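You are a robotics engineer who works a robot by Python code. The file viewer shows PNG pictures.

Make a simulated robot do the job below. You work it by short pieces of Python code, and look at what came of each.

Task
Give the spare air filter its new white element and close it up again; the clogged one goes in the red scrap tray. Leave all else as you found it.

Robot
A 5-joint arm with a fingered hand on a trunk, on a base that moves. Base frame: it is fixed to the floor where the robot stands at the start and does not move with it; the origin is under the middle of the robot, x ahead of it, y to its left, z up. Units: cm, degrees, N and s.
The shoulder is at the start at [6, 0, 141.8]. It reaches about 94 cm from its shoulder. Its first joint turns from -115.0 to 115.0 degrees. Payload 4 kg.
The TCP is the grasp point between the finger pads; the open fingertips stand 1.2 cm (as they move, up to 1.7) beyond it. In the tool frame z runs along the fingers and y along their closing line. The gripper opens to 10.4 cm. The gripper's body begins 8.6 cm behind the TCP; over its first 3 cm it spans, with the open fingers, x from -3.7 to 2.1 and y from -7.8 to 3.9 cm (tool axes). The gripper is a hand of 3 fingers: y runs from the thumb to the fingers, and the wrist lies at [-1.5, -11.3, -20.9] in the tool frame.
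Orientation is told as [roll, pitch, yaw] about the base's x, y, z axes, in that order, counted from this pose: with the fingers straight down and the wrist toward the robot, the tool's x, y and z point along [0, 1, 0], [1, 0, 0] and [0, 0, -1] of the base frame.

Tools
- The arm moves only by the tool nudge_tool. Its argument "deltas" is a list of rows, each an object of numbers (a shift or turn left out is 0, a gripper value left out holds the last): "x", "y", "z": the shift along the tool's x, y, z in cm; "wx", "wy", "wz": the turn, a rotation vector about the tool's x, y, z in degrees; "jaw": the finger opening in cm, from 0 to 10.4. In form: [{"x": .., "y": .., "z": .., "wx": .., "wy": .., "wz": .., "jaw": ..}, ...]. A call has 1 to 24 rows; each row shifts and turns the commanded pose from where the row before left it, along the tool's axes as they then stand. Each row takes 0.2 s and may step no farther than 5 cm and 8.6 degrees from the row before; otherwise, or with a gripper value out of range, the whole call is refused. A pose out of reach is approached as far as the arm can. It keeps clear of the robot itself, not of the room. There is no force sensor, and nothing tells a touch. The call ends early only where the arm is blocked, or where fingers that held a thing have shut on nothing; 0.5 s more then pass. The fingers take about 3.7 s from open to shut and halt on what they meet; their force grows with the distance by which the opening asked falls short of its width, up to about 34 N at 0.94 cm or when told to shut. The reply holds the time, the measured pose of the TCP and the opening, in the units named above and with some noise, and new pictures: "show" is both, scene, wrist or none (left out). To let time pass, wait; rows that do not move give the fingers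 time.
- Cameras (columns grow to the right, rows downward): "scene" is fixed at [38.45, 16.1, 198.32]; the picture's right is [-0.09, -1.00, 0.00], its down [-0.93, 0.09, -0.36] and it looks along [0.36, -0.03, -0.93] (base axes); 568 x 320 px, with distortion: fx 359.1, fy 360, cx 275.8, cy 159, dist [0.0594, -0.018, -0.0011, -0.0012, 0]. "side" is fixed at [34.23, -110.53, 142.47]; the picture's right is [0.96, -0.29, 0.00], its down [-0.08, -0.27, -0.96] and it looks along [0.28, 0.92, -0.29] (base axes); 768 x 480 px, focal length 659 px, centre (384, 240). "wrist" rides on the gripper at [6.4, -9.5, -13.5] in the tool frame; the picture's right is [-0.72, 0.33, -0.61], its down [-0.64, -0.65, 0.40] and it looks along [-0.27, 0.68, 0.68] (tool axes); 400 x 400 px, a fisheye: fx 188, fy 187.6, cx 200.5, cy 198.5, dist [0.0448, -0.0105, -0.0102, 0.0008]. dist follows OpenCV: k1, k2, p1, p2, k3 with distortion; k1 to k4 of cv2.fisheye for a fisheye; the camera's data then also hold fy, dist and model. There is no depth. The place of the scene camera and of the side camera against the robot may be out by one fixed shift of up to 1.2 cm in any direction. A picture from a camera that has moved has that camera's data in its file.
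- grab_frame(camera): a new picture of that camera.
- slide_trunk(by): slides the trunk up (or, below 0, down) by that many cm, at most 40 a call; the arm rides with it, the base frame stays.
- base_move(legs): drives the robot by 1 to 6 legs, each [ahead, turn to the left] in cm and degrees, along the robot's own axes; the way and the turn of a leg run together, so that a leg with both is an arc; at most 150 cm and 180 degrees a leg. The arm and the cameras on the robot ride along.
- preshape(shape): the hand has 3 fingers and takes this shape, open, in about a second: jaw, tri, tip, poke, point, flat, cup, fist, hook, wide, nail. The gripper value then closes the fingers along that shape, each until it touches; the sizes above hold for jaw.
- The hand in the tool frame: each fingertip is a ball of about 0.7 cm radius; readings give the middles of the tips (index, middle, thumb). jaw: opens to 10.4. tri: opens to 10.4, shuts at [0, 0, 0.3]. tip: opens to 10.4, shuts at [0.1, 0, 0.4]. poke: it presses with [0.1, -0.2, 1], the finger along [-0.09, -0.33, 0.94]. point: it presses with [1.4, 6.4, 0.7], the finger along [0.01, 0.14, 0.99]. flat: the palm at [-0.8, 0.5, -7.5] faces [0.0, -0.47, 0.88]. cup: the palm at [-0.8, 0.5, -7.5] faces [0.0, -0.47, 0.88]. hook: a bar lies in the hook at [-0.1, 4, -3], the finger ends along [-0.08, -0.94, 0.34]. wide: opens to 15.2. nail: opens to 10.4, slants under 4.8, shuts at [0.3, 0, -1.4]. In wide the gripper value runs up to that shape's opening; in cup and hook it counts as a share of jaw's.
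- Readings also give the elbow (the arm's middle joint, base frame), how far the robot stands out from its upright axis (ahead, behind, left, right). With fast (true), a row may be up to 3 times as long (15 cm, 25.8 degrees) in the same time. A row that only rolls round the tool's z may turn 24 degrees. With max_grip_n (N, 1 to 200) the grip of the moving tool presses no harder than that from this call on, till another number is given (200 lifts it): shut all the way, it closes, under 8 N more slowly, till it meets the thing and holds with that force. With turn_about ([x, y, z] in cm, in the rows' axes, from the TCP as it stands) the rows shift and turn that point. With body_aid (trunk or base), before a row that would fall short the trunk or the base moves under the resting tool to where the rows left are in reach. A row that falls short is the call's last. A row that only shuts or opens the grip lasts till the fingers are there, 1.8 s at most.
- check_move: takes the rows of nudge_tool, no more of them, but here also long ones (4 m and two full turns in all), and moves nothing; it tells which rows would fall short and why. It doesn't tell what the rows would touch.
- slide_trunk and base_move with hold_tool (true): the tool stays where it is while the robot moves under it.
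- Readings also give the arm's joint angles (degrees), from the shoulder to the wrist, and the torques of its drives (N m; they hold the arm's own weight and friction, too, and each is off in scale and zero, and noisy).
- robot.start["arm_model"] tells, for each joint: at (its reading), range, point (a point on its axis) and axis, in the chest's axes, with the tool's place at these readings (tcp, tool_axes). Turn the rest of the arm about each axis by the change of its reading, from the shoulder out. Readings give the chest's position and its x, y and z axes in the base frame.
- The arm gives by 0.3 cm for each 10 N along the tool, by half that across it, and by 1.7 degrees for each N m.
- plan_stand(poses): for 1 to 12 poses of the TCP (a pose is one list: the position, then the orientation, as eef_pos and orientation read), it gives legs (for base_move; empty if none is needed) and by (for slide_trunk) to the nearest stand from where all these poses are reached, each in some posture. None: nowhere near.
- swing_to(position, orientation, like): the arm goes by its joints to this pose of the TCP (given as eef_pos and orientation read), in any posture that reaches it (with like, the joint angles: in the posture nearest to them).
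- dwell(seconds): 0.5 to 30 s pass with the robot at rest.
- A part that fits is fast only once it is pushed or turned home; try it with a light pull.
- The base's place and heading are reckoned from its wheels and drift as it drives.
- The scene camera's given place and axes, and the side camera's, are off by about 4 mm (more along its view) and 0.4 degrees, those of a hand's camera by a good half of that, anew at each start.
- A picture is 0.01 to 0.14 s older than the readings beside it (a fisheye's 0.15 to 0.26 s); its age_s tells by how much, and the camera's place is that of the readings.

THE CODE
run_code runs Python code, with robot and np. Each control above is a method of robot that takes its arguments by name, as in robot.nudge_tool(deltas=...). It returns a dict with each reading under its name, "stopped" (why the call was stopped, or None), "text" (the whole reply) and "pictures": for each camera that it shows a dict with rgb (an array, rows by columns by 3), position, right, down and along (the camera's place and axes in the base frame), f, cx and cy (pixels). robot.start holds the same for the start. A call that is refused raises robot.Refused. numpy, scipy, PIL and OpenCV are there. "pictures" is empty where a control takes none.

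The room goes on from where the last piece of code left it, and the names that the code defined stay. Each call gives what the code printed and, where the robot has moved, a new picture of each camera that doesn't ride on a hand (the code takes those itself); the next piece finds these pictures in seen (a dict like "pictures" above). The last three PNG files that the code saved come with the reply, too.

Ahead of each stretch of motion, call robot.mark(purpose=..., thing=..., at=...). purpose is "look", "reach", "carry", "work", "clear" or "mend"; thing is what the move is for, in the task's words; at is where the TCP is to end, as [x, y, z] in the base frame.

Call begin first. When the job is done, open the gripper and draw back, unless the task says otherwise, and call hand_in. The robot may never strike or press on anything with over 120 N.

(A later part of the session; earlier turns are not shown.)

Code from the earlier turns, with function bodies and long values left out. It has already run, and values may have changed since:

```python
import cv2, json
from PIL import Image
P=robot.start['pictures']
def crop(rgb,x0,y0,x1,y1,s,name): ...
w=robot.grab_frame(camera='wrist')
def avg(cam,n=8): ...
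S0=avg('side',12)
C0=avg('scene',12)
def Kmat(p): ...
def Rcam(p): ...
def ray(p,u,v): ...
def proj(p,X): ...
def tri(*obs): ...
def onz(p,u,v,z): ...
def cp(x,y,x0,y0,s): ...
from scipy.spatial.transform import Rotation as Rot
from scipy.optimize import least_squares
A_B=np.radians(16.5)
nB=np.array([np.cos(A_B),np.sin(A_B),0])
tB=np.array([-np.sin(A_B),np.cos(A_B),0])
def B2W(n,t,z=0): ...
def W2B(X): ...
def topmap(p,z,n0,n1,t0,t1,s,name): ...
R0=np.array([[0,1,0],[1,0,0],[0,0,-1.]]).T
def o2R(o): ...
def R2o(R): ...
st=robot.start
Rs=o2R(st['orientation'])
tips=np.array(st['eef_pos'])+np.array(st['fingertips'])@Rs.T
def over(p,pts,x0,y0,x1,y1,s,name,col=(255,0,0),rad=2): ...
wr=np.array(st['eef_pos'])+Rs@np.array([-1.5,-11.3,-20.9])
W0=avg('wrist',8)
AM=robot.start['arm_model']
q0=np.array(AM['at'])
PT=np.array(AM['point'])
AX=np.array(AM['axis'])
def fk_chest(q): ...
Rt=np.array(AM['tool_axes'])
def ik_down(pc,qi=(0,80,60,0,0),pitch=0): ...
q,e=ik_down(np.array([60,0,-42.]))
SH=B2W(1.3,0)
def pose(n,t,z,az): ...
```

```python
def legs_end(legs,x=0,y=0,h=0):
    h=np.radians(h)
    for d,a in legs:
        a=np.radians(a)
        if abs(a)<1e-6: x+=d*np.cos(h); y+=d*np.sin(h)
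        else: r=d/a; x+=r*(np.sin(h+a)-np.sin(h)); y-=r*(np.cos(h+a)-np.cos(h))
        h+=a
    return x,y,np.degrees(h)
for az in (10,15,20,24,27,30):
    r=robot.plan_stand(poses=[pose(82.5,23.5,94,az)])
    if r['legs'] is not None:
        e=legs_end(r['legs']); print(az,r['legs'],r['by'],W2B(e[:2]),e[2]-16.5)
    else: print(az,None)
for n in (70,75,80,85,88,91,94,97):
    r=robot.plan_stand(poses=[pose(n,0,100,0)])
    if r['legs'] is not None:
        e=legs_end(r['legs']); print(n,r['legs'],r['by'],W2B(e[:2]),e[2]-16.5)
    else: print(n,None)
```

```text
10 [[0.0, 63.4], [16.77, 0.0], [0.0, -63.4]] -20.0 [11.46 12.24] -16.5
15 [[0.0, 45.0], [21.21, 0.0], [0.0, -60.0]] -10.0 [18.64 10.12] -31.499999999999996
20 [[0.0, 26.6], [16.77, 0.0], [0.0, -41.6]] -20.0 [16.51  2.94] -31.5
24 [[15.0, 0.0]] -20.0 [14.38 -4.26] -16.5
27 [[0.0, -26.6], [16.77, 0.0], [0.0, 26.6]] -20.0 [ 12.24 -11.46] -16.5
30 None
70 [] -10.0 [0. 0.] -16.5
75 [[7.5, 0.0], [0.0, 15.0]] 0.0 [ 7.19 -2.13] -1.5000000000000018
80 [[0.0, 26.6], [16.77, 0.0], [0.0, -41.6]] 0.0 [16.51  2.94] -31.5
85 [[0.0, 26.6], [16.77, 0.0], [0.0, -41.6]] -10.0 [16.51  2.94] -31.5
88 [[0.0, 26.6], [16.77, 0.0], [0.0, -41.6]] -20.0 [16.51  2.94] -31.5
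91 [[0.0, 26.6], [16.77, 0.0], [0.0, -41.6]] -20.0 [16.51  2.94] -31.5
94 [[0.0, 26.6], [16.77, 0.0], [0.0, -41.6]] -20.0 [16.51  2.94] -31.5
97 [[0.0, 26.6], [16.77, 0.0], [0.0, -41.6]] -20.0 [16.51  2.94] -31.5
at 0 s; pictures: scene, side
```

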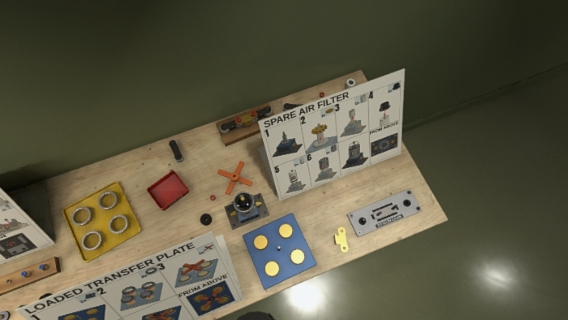

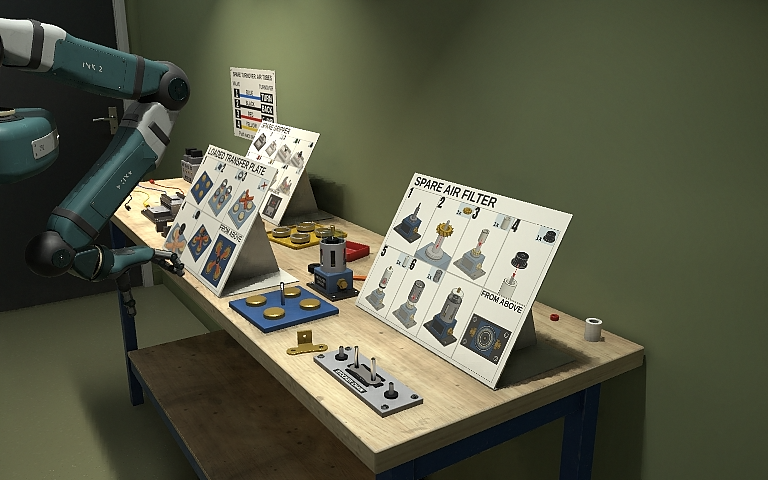

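```python
LOG=[]; LAST=robot.start
def chest(r=None):
    r=r or LAST
    return np.array(r['chest position'],float), np.array(r['chest axes'],float).T
def Rz(a): return Rot.from_euler('z',a,degrees=True).as_matrix()
class G: pass
G.p=np.array(robot.start['eef_pos'],float); G.R=o2R(robot.start['orientation']); G.jaw=10.4
G.sh=np.array([6,0,141.83]); G.head=0.0
def az_for(p):
    d=np.array(p[:2])-G.sh[:2]; return np.degrees(np.arctan2(d[1],d[0])-np.arcsin(1.6/np.linalg.norm(d)))
def R_for(p,pitch=0): return o2R([0,pitch,az_for(p)])
def rows_for(poses,jaws=None):
    p,R=G.p.copy(),G.R.copy(); rows=[]
    for i,(p2,R2) in enumerate(poses):
        d=R.T@(p2-p); wv=Rot.from_matrix(R.T@R2).as_rotvec(degrees=True)
        row=dict(zip(['x','y','z','wx','wy','wz'],[float(v) for v in np.r_[d,wv]]))
        if jaws is not None and jaws[i] is not None: row['jaw']=float(jaws[i])
        rows.append(row); p,R=np.array(p2,float),R2
    return rows
def report(r):
    global LAST
    LAST=r; LOG.append((G.p.copy(),G.R.copy(),{k:v for k,v in r.items() if k!='pictures'}))
    print('t',r['time_s'],'stop',r['stopped'],'pos',r['eef_pos'],'B',W2B(r['eef_pos']),'ori',r['orientation'],'open',r['opening'])
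    print('   meas-cmd',(np.array(r['eef_pos'])-G.p).round(2),(np.array(r['orientation'])-R2o(G.R)).round(2),'tq',r['joint torques'],'tips',r['fingertips'])
def run(poses,jaws=None,**kw):
    rows=rows_for(poses,jaws); r=robot.nudge_tool(deltas=rows,**kw)
    G.p,G.R=np.array(poses[-1][0],float),poses[-1][1]
    report(r)
    if r['stopped']: print(r['text'])
    return r
def ease(N): s=np.arange(1,N+1)/N; return s*s*(3-2*s)
legs=[[4,-14.5],[14.4,0]]; e=legs_end(legs); print(W2B(e[:2]),e[2]-16.5)
a=np.radians(49.5); tgt=np.array([6+35*np.cos(a),35*np.sin(a),113-141.83])
qT,err=ik_down(tgt,(-47,40,130,-30,0)); print(qT,err)
poses=[]
for s in ease(10):
    p,R,_=fk_chest(q0+(qT-q0)*s); U,_,Vt=np.linalg.svd(R); poses.append((p+[0,0,141.83],U@Vt))
print([W2B(p) for p,_ in poses])
poses[-1]=(poses[-1][0],R_for(poses[-1][0]))
print(robot.check_move(deltas=rows_for(poses))['text'])
```

```text
[15.99 -9.02] -31.0
[-4.71703400e+01  3.14367119e+01  0.00000000e+00  1.47000000e+02
  0.00000000e+00 -3.47493418e+01 -1.24883041e-01] 1.886385334504951
[array([32.47, 10.11, 95.75]), array([33.95, 11.1 , 96.33]), array([35.79, 12.52, 97.5 ]), array([37.45, 14.13, 99.38]), array([ 38.51,  15.65, 101.89]), array([ 38.79,  16.89, 104.78]), array([ 38.39,  17.7 , 107.66]), array([ 37.61,  18.12, 110.13]), array([ 36.85,  18.26, 111.82]), array([ 36.53,  18.29, 112.45])]
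would fall short: row 10 (row 10: joint 3 at its end (1 is at the shoulder); short by 0.6 cm and 0.0 degrees; the last pose is in reach with the trunk moved by 5.0 cm; with body_aid the robot looks for a place from which the rows are in reach)
fingertips at the last pose, as now bent (base frame): [[33.3, 32.6, 112.2], [34.6, 31.5, 112.1], [25.8, 23.6, 112.3]]
at 0 s; pictures: scene, side
```

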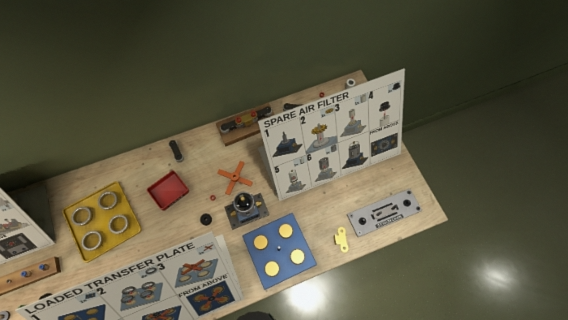

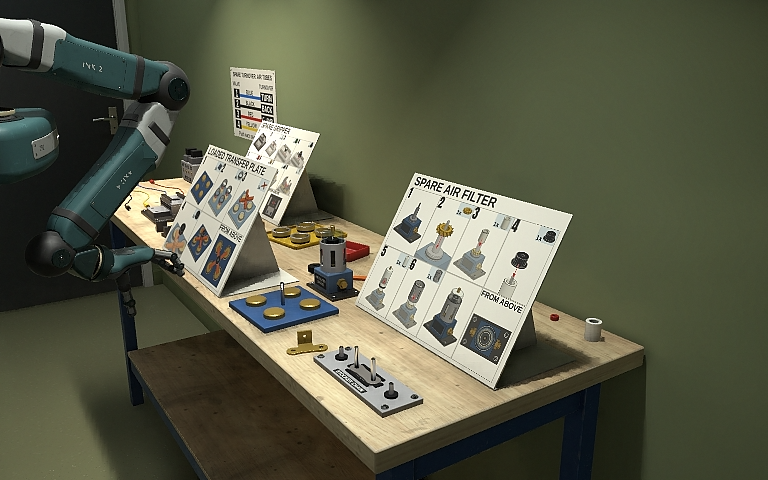

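```python
a=np.radians(49.5); tgt=np.array([6+38*np.cos(a),38*np.sin(a),110-141.83])
qT,err=ik_down(tgt,(-47,40,130,-30,0)); print(qT.round(1),err)
poses=[]
for s in ease(10):
    p,R,_=fk_chest(q0+(qT-q0)*s); U,_,Vt=np.linalg.svd(R); poses.append((p+[0,0,141.83],U@Vt))
print([W2B(p) for p,_ in poses])
poses[-1]=(poses[-1][0],R_for(poses[-1][0]))
c=robot.check_move(deltas=rows_for(poses)); print({k:v for k,v in c.items() if k!='pictures'})
if 'row 1' not in c['text']:
    robot.mark(purpose='reach',thing='guard of the spare air filter',at=list(poses[-1][0]))
    r=run(poses,[8.6]*10)
    W1=avg('wrist',6); S1=avg('side',4); C1=avg('scene',4); r1=r
    crop(W1['rgb'],0,0,400,400,3,'a.png')
```

```text
[-47.2  37.6   0.  143.6   0.  -38.2  -0. ] 0.000622746121869968
[array([32.42, 10.09, 95.68]), array([33.8 , 11.05, 96.08]), array([35.54, 12.43, 96.96]), array([37.19, 14.03, 98.45]), array([ 38.37,  15.61, 100.53]), array([ 38.9 ,  16.98, 103.01]), array([ 38.82,  17.98, 105.57]), array([ 38.36,  18.6 , 107.82]), array([ 37.85,  18.91, 109.41]), array([ 37.62,  18.99, 110.  ])]
{'stopped': None, 'text': 'every row is in reach\nfingertips at the last pose, as now bent (base frame): [[34.1, 33.6, 109.7], [35.5, 32.5, 109.6], [26.6, 24.6, 109.8]]', 'every row is in reach': '', 'fingertips at the last pose, as now bent (base frame)': [[34.1, 33.6, 109.7], [35.5, 32.5, 109.6], [26.6, 24.6, 109.8]]}
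t 2.5 stop None pos [30.58, 29.09, 110.21] B [ 37.58  19.21 110.21] ori [0.2, -0.2, 47.0] open 8.41
   meas-cmd [-0.1   0.19  0.21] [ 0.2  -0.2  -0.09] tq [-1.08, -13.38, 0.34, -2.51, 0.13, -0.66, -0.21] tips [[0.63, 4.96, 0.4], [-1.11, 4.99, 0.43], [0.04, -5.14, 0.31]]
at 2 s; pictures: scene, side, a.png
```

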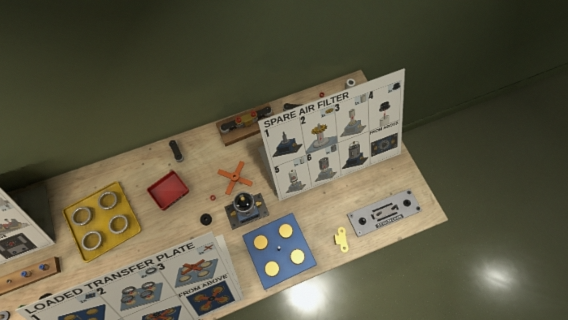

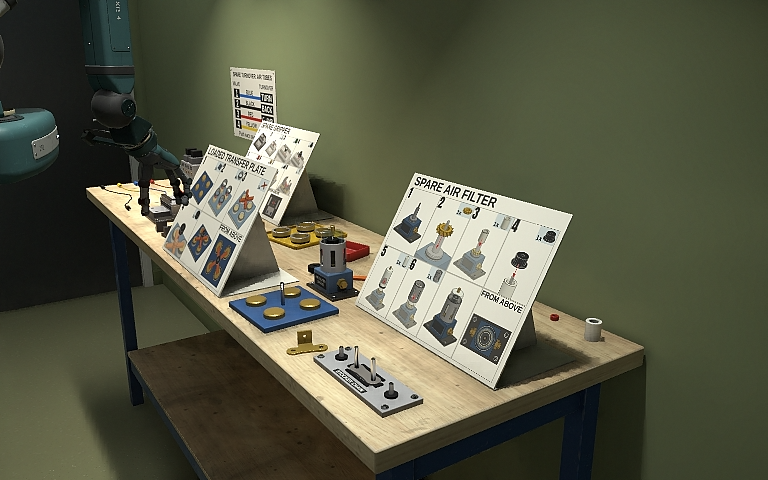

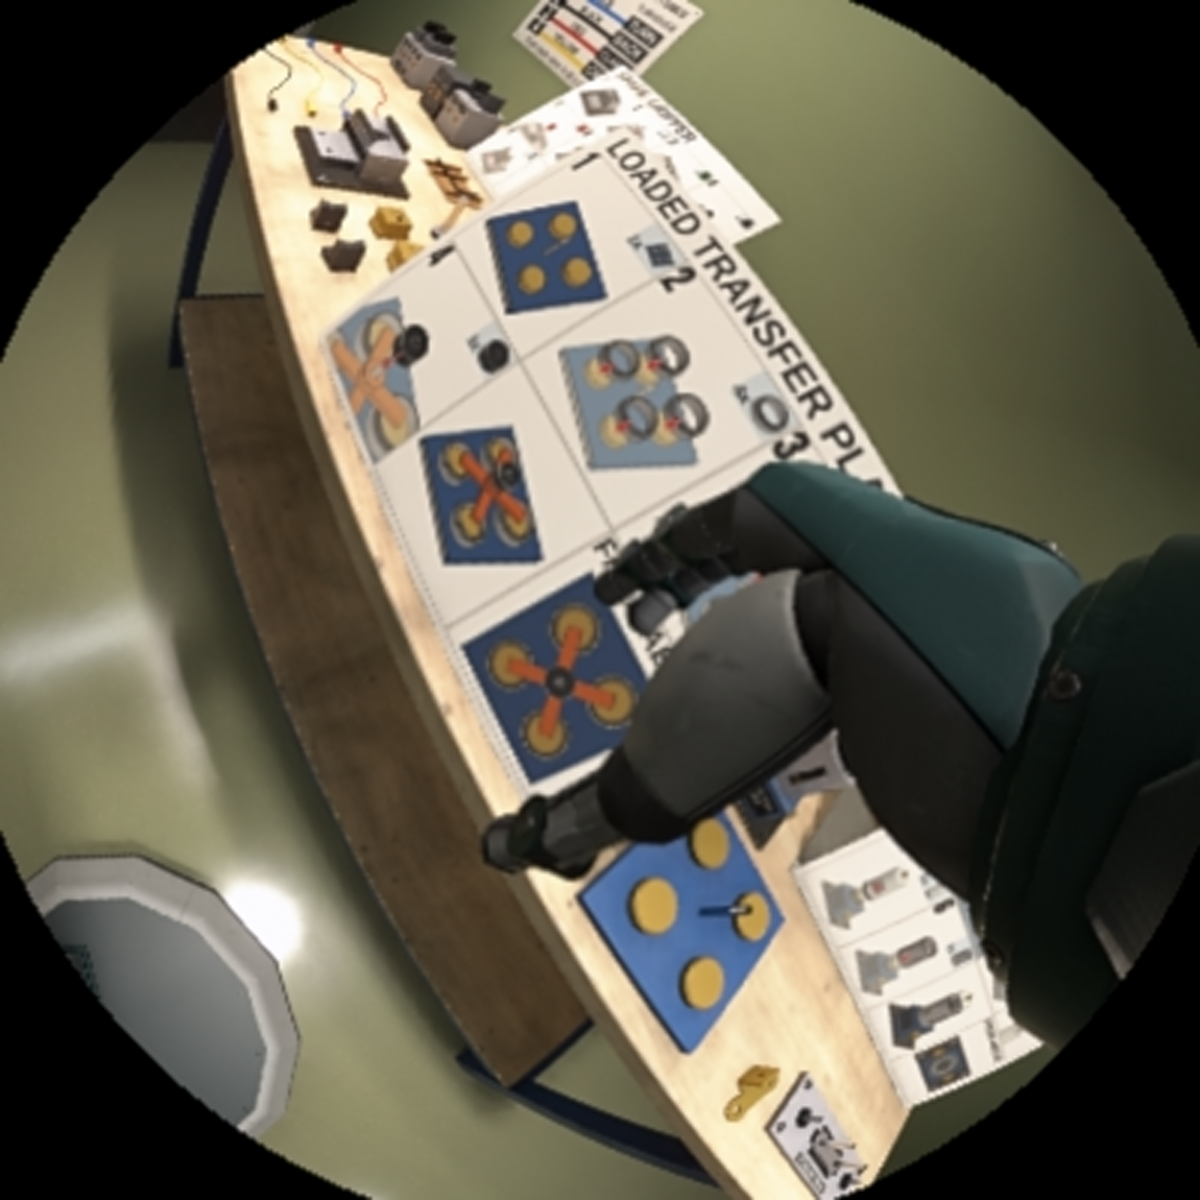

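```python
print('shelf corner',tri((W1,cp(507,1085,0,0,3)),(W0,cp(570,1187,0,0,3))))
X,_=tri((W1,cp(184,299,0,0,3)),(S0,(128,352))); print(W2B(X),_)
for z in (15,20,25,30):
    print(z,'shelf',[W2B(onz(W1,*cp(*uv,0,0,3),z)) for uv in [(275,680),(370,880),(507,1085)]])
    print('  base r',[np.linalg.norm(onz(W1,*cp(*uv,0,0,3),z)[:2]).round(1) for uv in [(60,856),(140,856),(215,895),(275,960),(300,1040),(285,1110)]],[np.degrees(np.arctan2(*onz(W1,*cp(*uv,0,0,3),z)[1::-1])).round(0) for uv in [(60,856),(140,856),(215,895),(275,960),(300,1040),(285,1110)]])
R1=o2R(r1['orientation'])
def toolpts(r,pts): return np.array(r['eef_pos'])+np.array(pts,float)@o2R(r['orientation']).T
over(S1,toolpts(r1,r1['fingertips']+[[-1.5,-11.3,-20.9],[6.4,-9.5,-13.5]])-SH,60,70,220,230,7,'a.png')
```

```text
shelf corner (array([ 58.9 , -24.99,  26.8 ]), [0.6, 0.6])
[ 49.67 140.09  24.11] [1.09, 1.09]
15 shelf [array([51.54, 45.32, 15.  ]), array([51.89,  3.98, 15.  ]), array([ 52.33, -47.3 ,  15.  ])]
  base r [np.float64(29.4), np.float64(29.1), np.float64(28.5), np.float64(28.8), np.float64(28.9), np.float64(29.0)] [np.float64(104.0), np.float64(74.0), np.float64(46.0), np.float64(15.0), np.float64(-16.0), np.float64(-45.0)]
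20 shelf [array([50.37, 44.14, 20.  ]), array([50.7,  4.7, 20. ]), array([ 51.12, -44.22,  20.  ])]
  base r [np.float64(29.1), np.float64(29.2), np.float64(28.7), np.float64(28.7), np.float64(28.2), np.float64(27.5)] [np.float64(102.0), np.float64(73.0), np.float64(46.0), np.float64(17.0), np.float64(-13.0), np.float64(-42.0)]
25 shelf [array([49.2 , 42.97, 25.  ]), array([49.52,  5.43, 25.  ]), array([ 49.91, -41.13,  25.  ])]
  base r [np.float64(28.7), np.float64(29.3), np.float64(28.8), np.float64(28.6), np.float64(27.5), np.float64(26.1)] [np.float64(100.0), np.float64(72.0), np.float64(46.0), np.float64(19.0), np.float64(-10.0), np.float64(-39.0)]
30 shelf [array([48.03, 41.79, 30.  ]), array([48.33,  6.16, 30.  ]), array([ 48.71, -38.04,  30.  ])]
  base r [np.float64(28.5), np.float64(29.3), np.float64(29.0), np.float64(28.5), np.float64(26.9), np.float64(24.7)] [np.float64(97.0), np.float64(71.0), np.float64(47.0), np.float64(21.0), np.float64(-6.0), np.float64(-35.0)]
at 2 s; pictures: a.png
```

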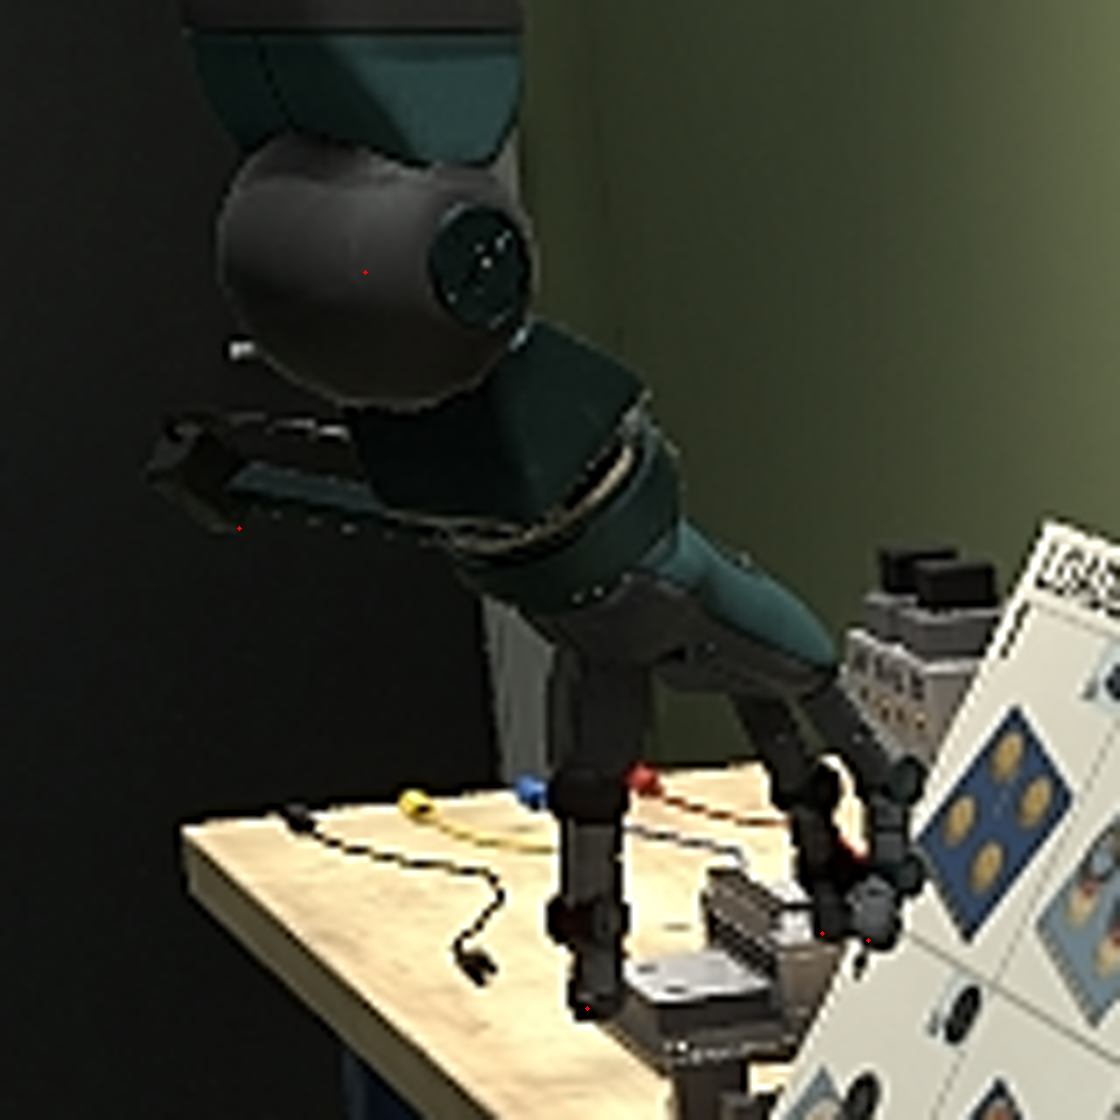

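```python
def rebase(r):
    # after a base or trunk move: take pose and shoulder from the readings
    c,A=chest(r); G.sh=c+A@np.array([6,-0.02,0]); G.head=r['robot x, y, heading'][2]
    G.p=np.array(r['eef_pos'],float); G.R=o2R(r['orientation']); report(r)
    print('base',r['robot x, y, heading'],W2B(r['robot x, y, heading'][:2]),'shoulder',W2B(G.sh),'az_for',az_for(G.p),r['joint angles'],r['stands out'])
legs=[[4,-16],[15.7,0]]; e=legs_end(legs); print(W2B(e[:2]),e[2]-16.5)
at=np.array([e[0],e[1],0])+Rz(e[2])@G.p; print(W2B(at))
robot.mark(purpose='reach',thing='guard of the spare air filter',at=list(at))
r=robot.base_move(legs=legs); print(r['text']); rebase(r); r2=r
W2=avg('wrist',6); S2=avg('side',6); C2=avg('scene',6)
print(S2['position'],C2['position'])
crop(W2['rgb'],0,0,400,400,3,'a.png')
```

```text
[ 16.87 -10.09] -32.5
[ 58.27  -2.2  110.  ]
time_s: 5.4
eef_pos: [56.19, 14.75, 110.18]
orientation: [0.2, -0.1, 31.0]
opening: 8.41
shape: jaw
fingertips: [[0.63, 4.96, 0.4], [-1.11, 4.99, 0.43], [0.04, -5.14, 0.31]]
joint angles: [-47.4, 37.3, 0.0, 143.7, 0.0, -38.1, 0.4]
joint torques: [0.07, -13.67, 0.71, -2.28, 0.17, -0.82, -0.3]
elbow: [45.01, 6.05, 166.61]
trunk travel left (down, up): [-93.1, 5.9]
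robot x, y, heading: [18.79, -4.76, -15.7]
stands out: [37.1, 28.6, 34.5, 32.6]
chest position: [18.7, -4.75, 141.85]
chest axes: [[0.9618, -0.2738, 0.0008], [0.2738, 0.9618, -0.0002], [-0.0007, 0.0004, 1.0]]
t 5.4 stop None pos [56.19, 14.75, 110.18] B [ 58.07  -1.82 110.18] ori [0.2, -0.1, 31.0] open 8.41
   meas-cmd [0. 0. 0.] [-0. -0.  0.] tq [0.07, -13.67, 0.71, -2.28, 0.17, -0.82, -0.3] tips [[0.63, 4.96, 0.4], [-1.11, 4.99, 0.43], [0.04, -5.14, 0.31]]
base [18.79, -4.76, -15.7] [16.66 -9.9 ] shoulder [ 21.64 -13.1  141.85] az_for 31.30077146752549 [-47.4, 37.3, 0.0, 143.7, 0.0, -38.1, 0.4] [37.1, 28.6, 34.5, 32.6]
[  34.23 -110.53  142.47] [ 38.45  16.1  198.32]
at 5 s; pictures: scene, side, a.png
```

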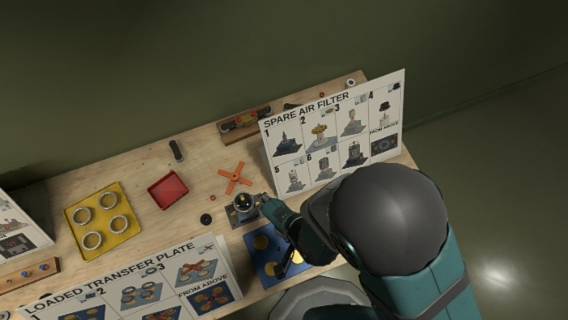

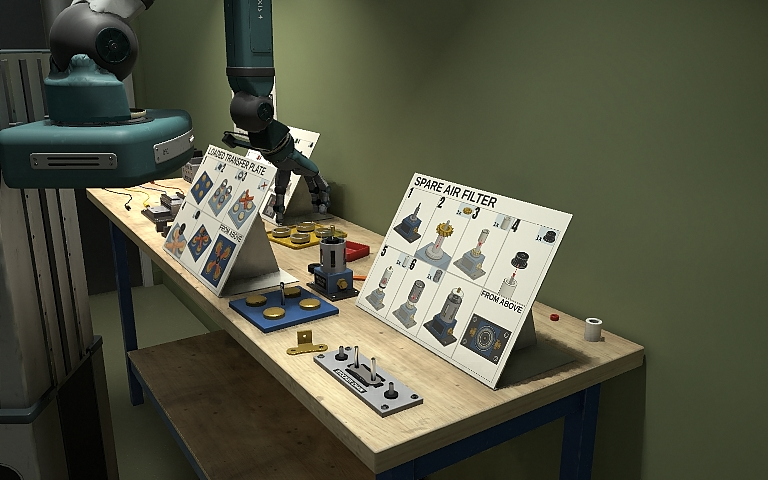

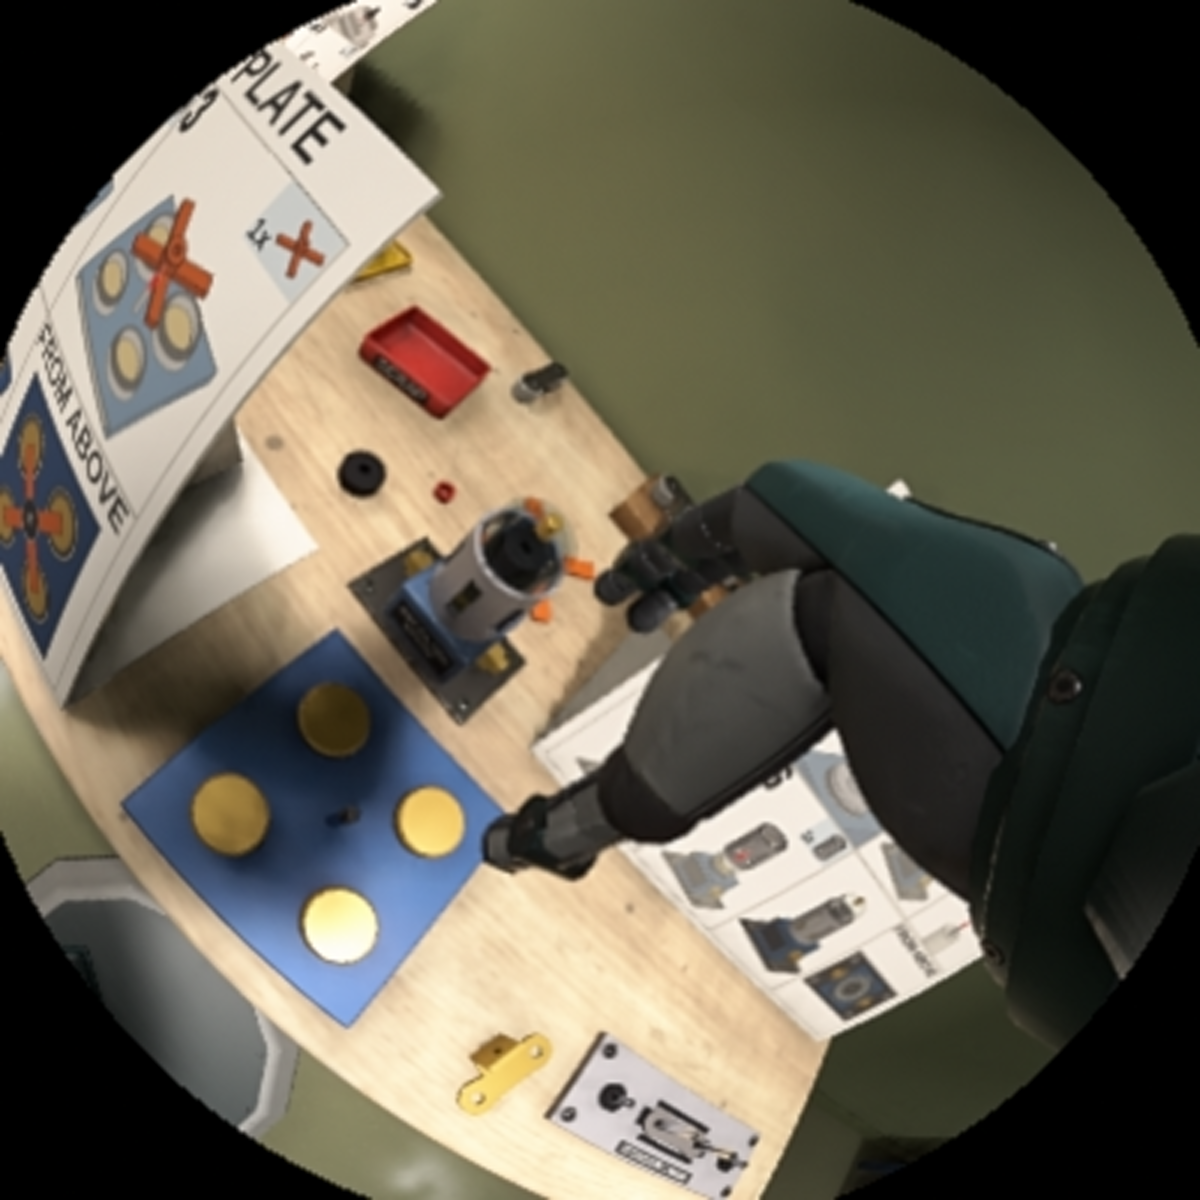

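```python
crop(W2['rgb'],100,140,220,250,10,'a.png')
crop(S0['rgb'],215,215,375,345,8,'b.png')
crop(C0['rgb'],190,175,330,295,9,'c.png')
```

```text
at 5 s; pictures: a.png, b.png, c.png
```

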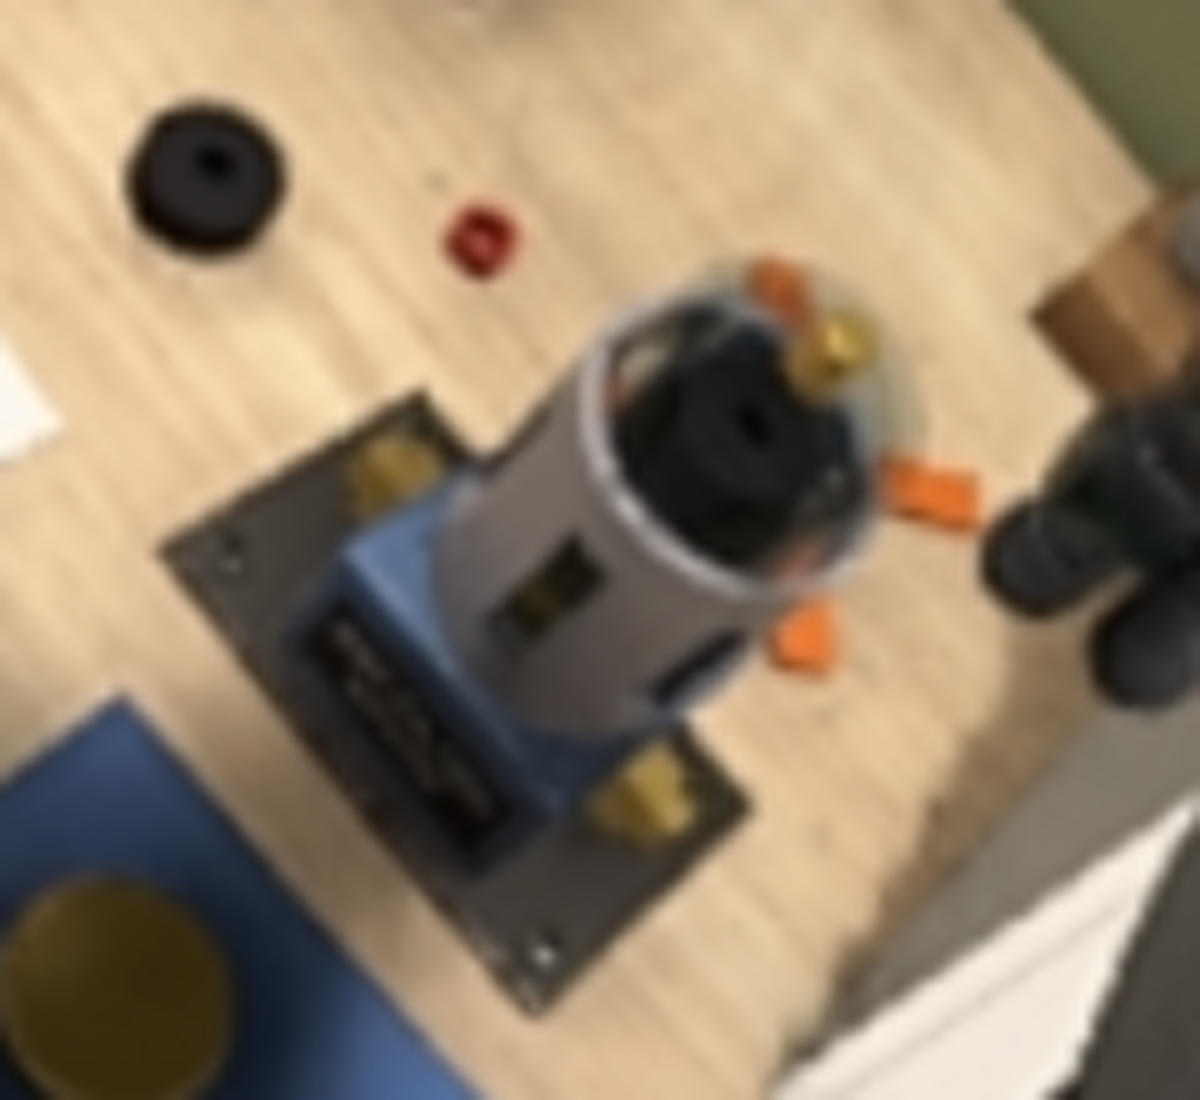

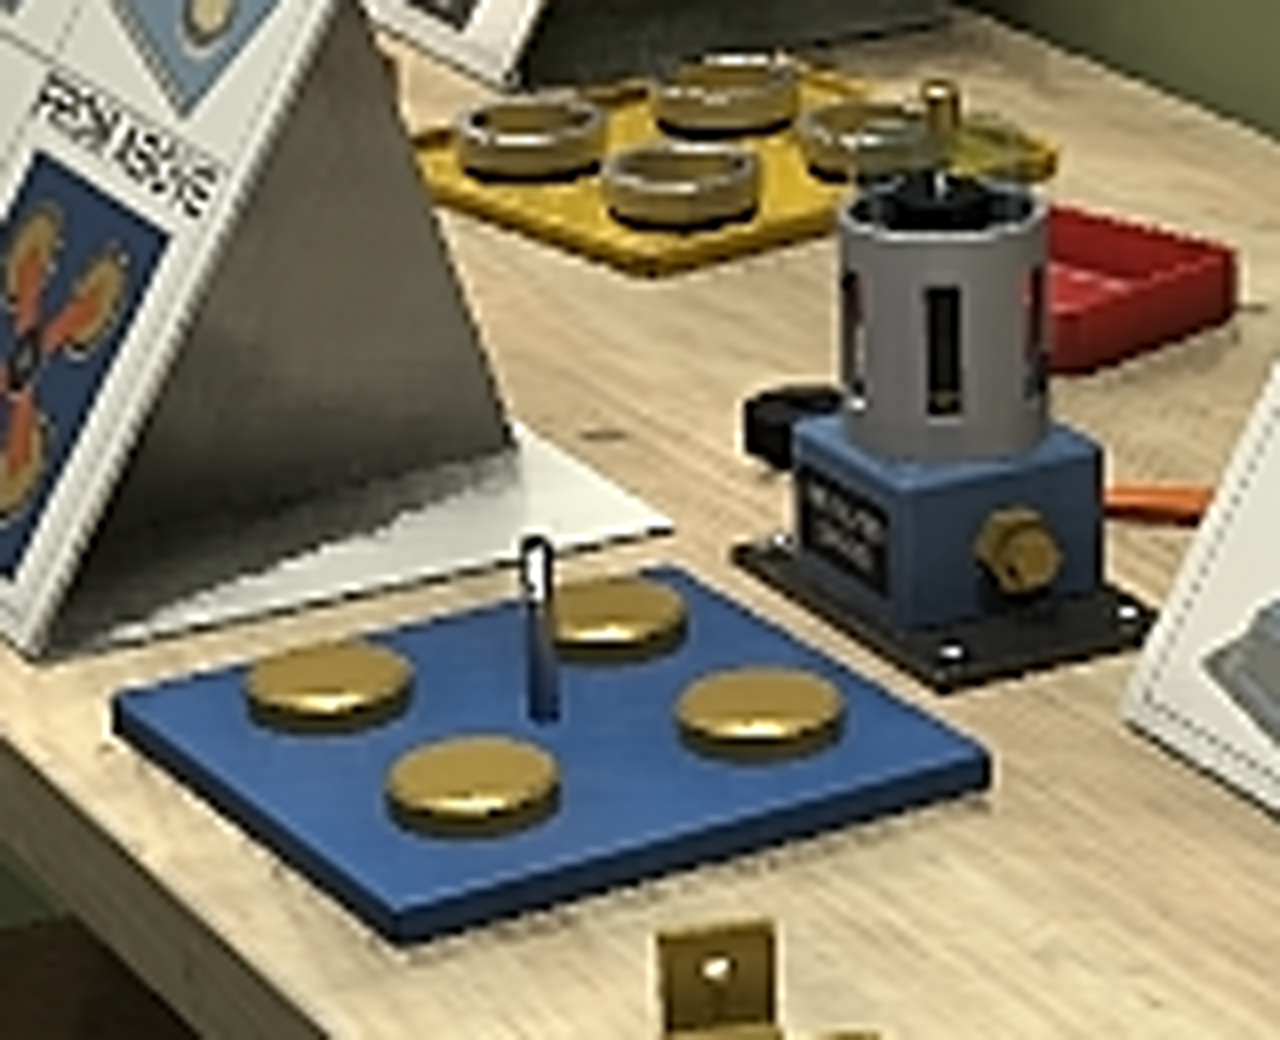

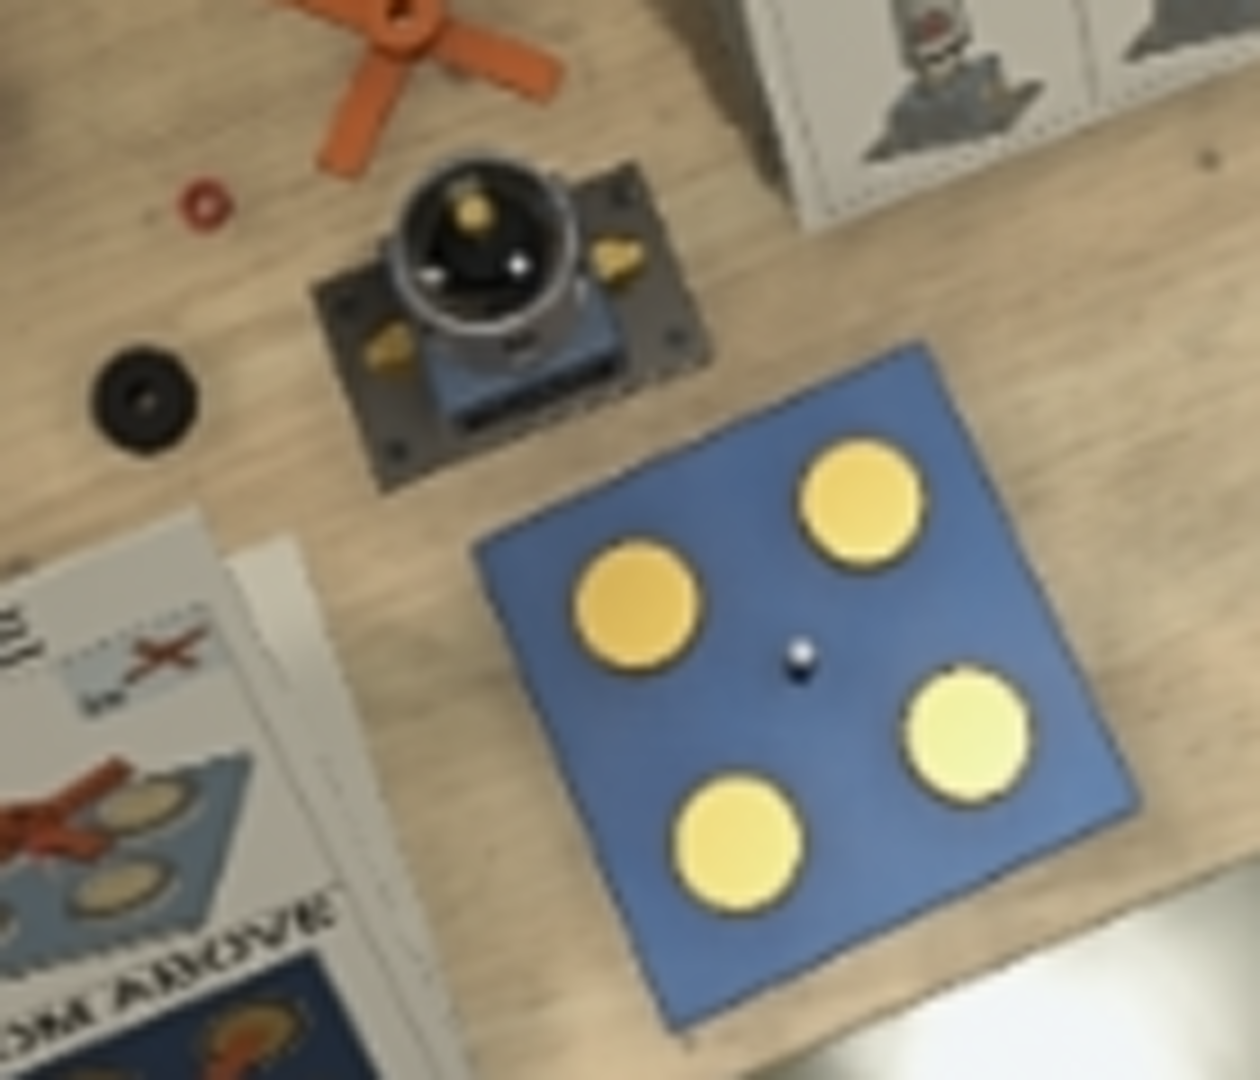

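```python
def avg(cam,n=8):
    ps=[robot.grab_frame(camera=cam)['pictures'][cam] for i in range(n)]
    p=dict(ps[-1]); f=np.mean([q['rgb'].astype(float) for q in ps],0); p['rgb']=np.clip(f+.5,0,255).astype(np.uint8); p['f32']=f
    p['position']=np.mean([q['position'] for q in ps],0); p['sd']=np.std([q['position'] for q in ps],0)
    U,_,Vt=np.linalg.svd(np.mean([Rcam(q) for q in ps],0)); R=U@Vt; p['right'],p['down'],p['along']=R
    return p
W2=avg('wrist',10); print(W2['position'],W2['sd'])
for W,r in ((W0,robot.start),(W1,r1),(W2,r2)):
    R=o2R(r['orientation']); print((R.T@(W['position']-r['eef_pos'])).round(3),(Rcam(W)@R).round(4).tolist())
over(W2,toolpts(r2,r2['fingertips']),140,170,250,300,8,'a.png')
over(S2,toolpts(r2,r2['fingertips'])-SH,250,150,350,240,10,'b.png')
over(C2,toolpts(r2,r2['fingertips'])-SH,220,170,330,290,8,'c.png')
```

```text
[ 44.68  15.19 123.7 ] [0.00000000e+00 1.77635684e-15 1.42108547e-14]
[  6.557  -9.621 -13.524] [[-0.7205, 0.3263, -0.6119], [-0.64, -0.6523, 0.4058], [-0.2668, 0.6841, 0.6788]]
[  6.346  -9.547 -13.411] [[-0.7189, 0.3263, -0.6138], [-0.6409, -0.6529, 0.4037], [-0.2691, 0.6836, 0.6784]]
[  6.352  -9.616 -13.515] [[-0.7191, 0.3255, -0.614], [-0.6412, -0.6515, 0.4055], [-0.268, 0.6853, 0.6772]]
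at 5 s; pictures: a.png, b.png, c.png
```

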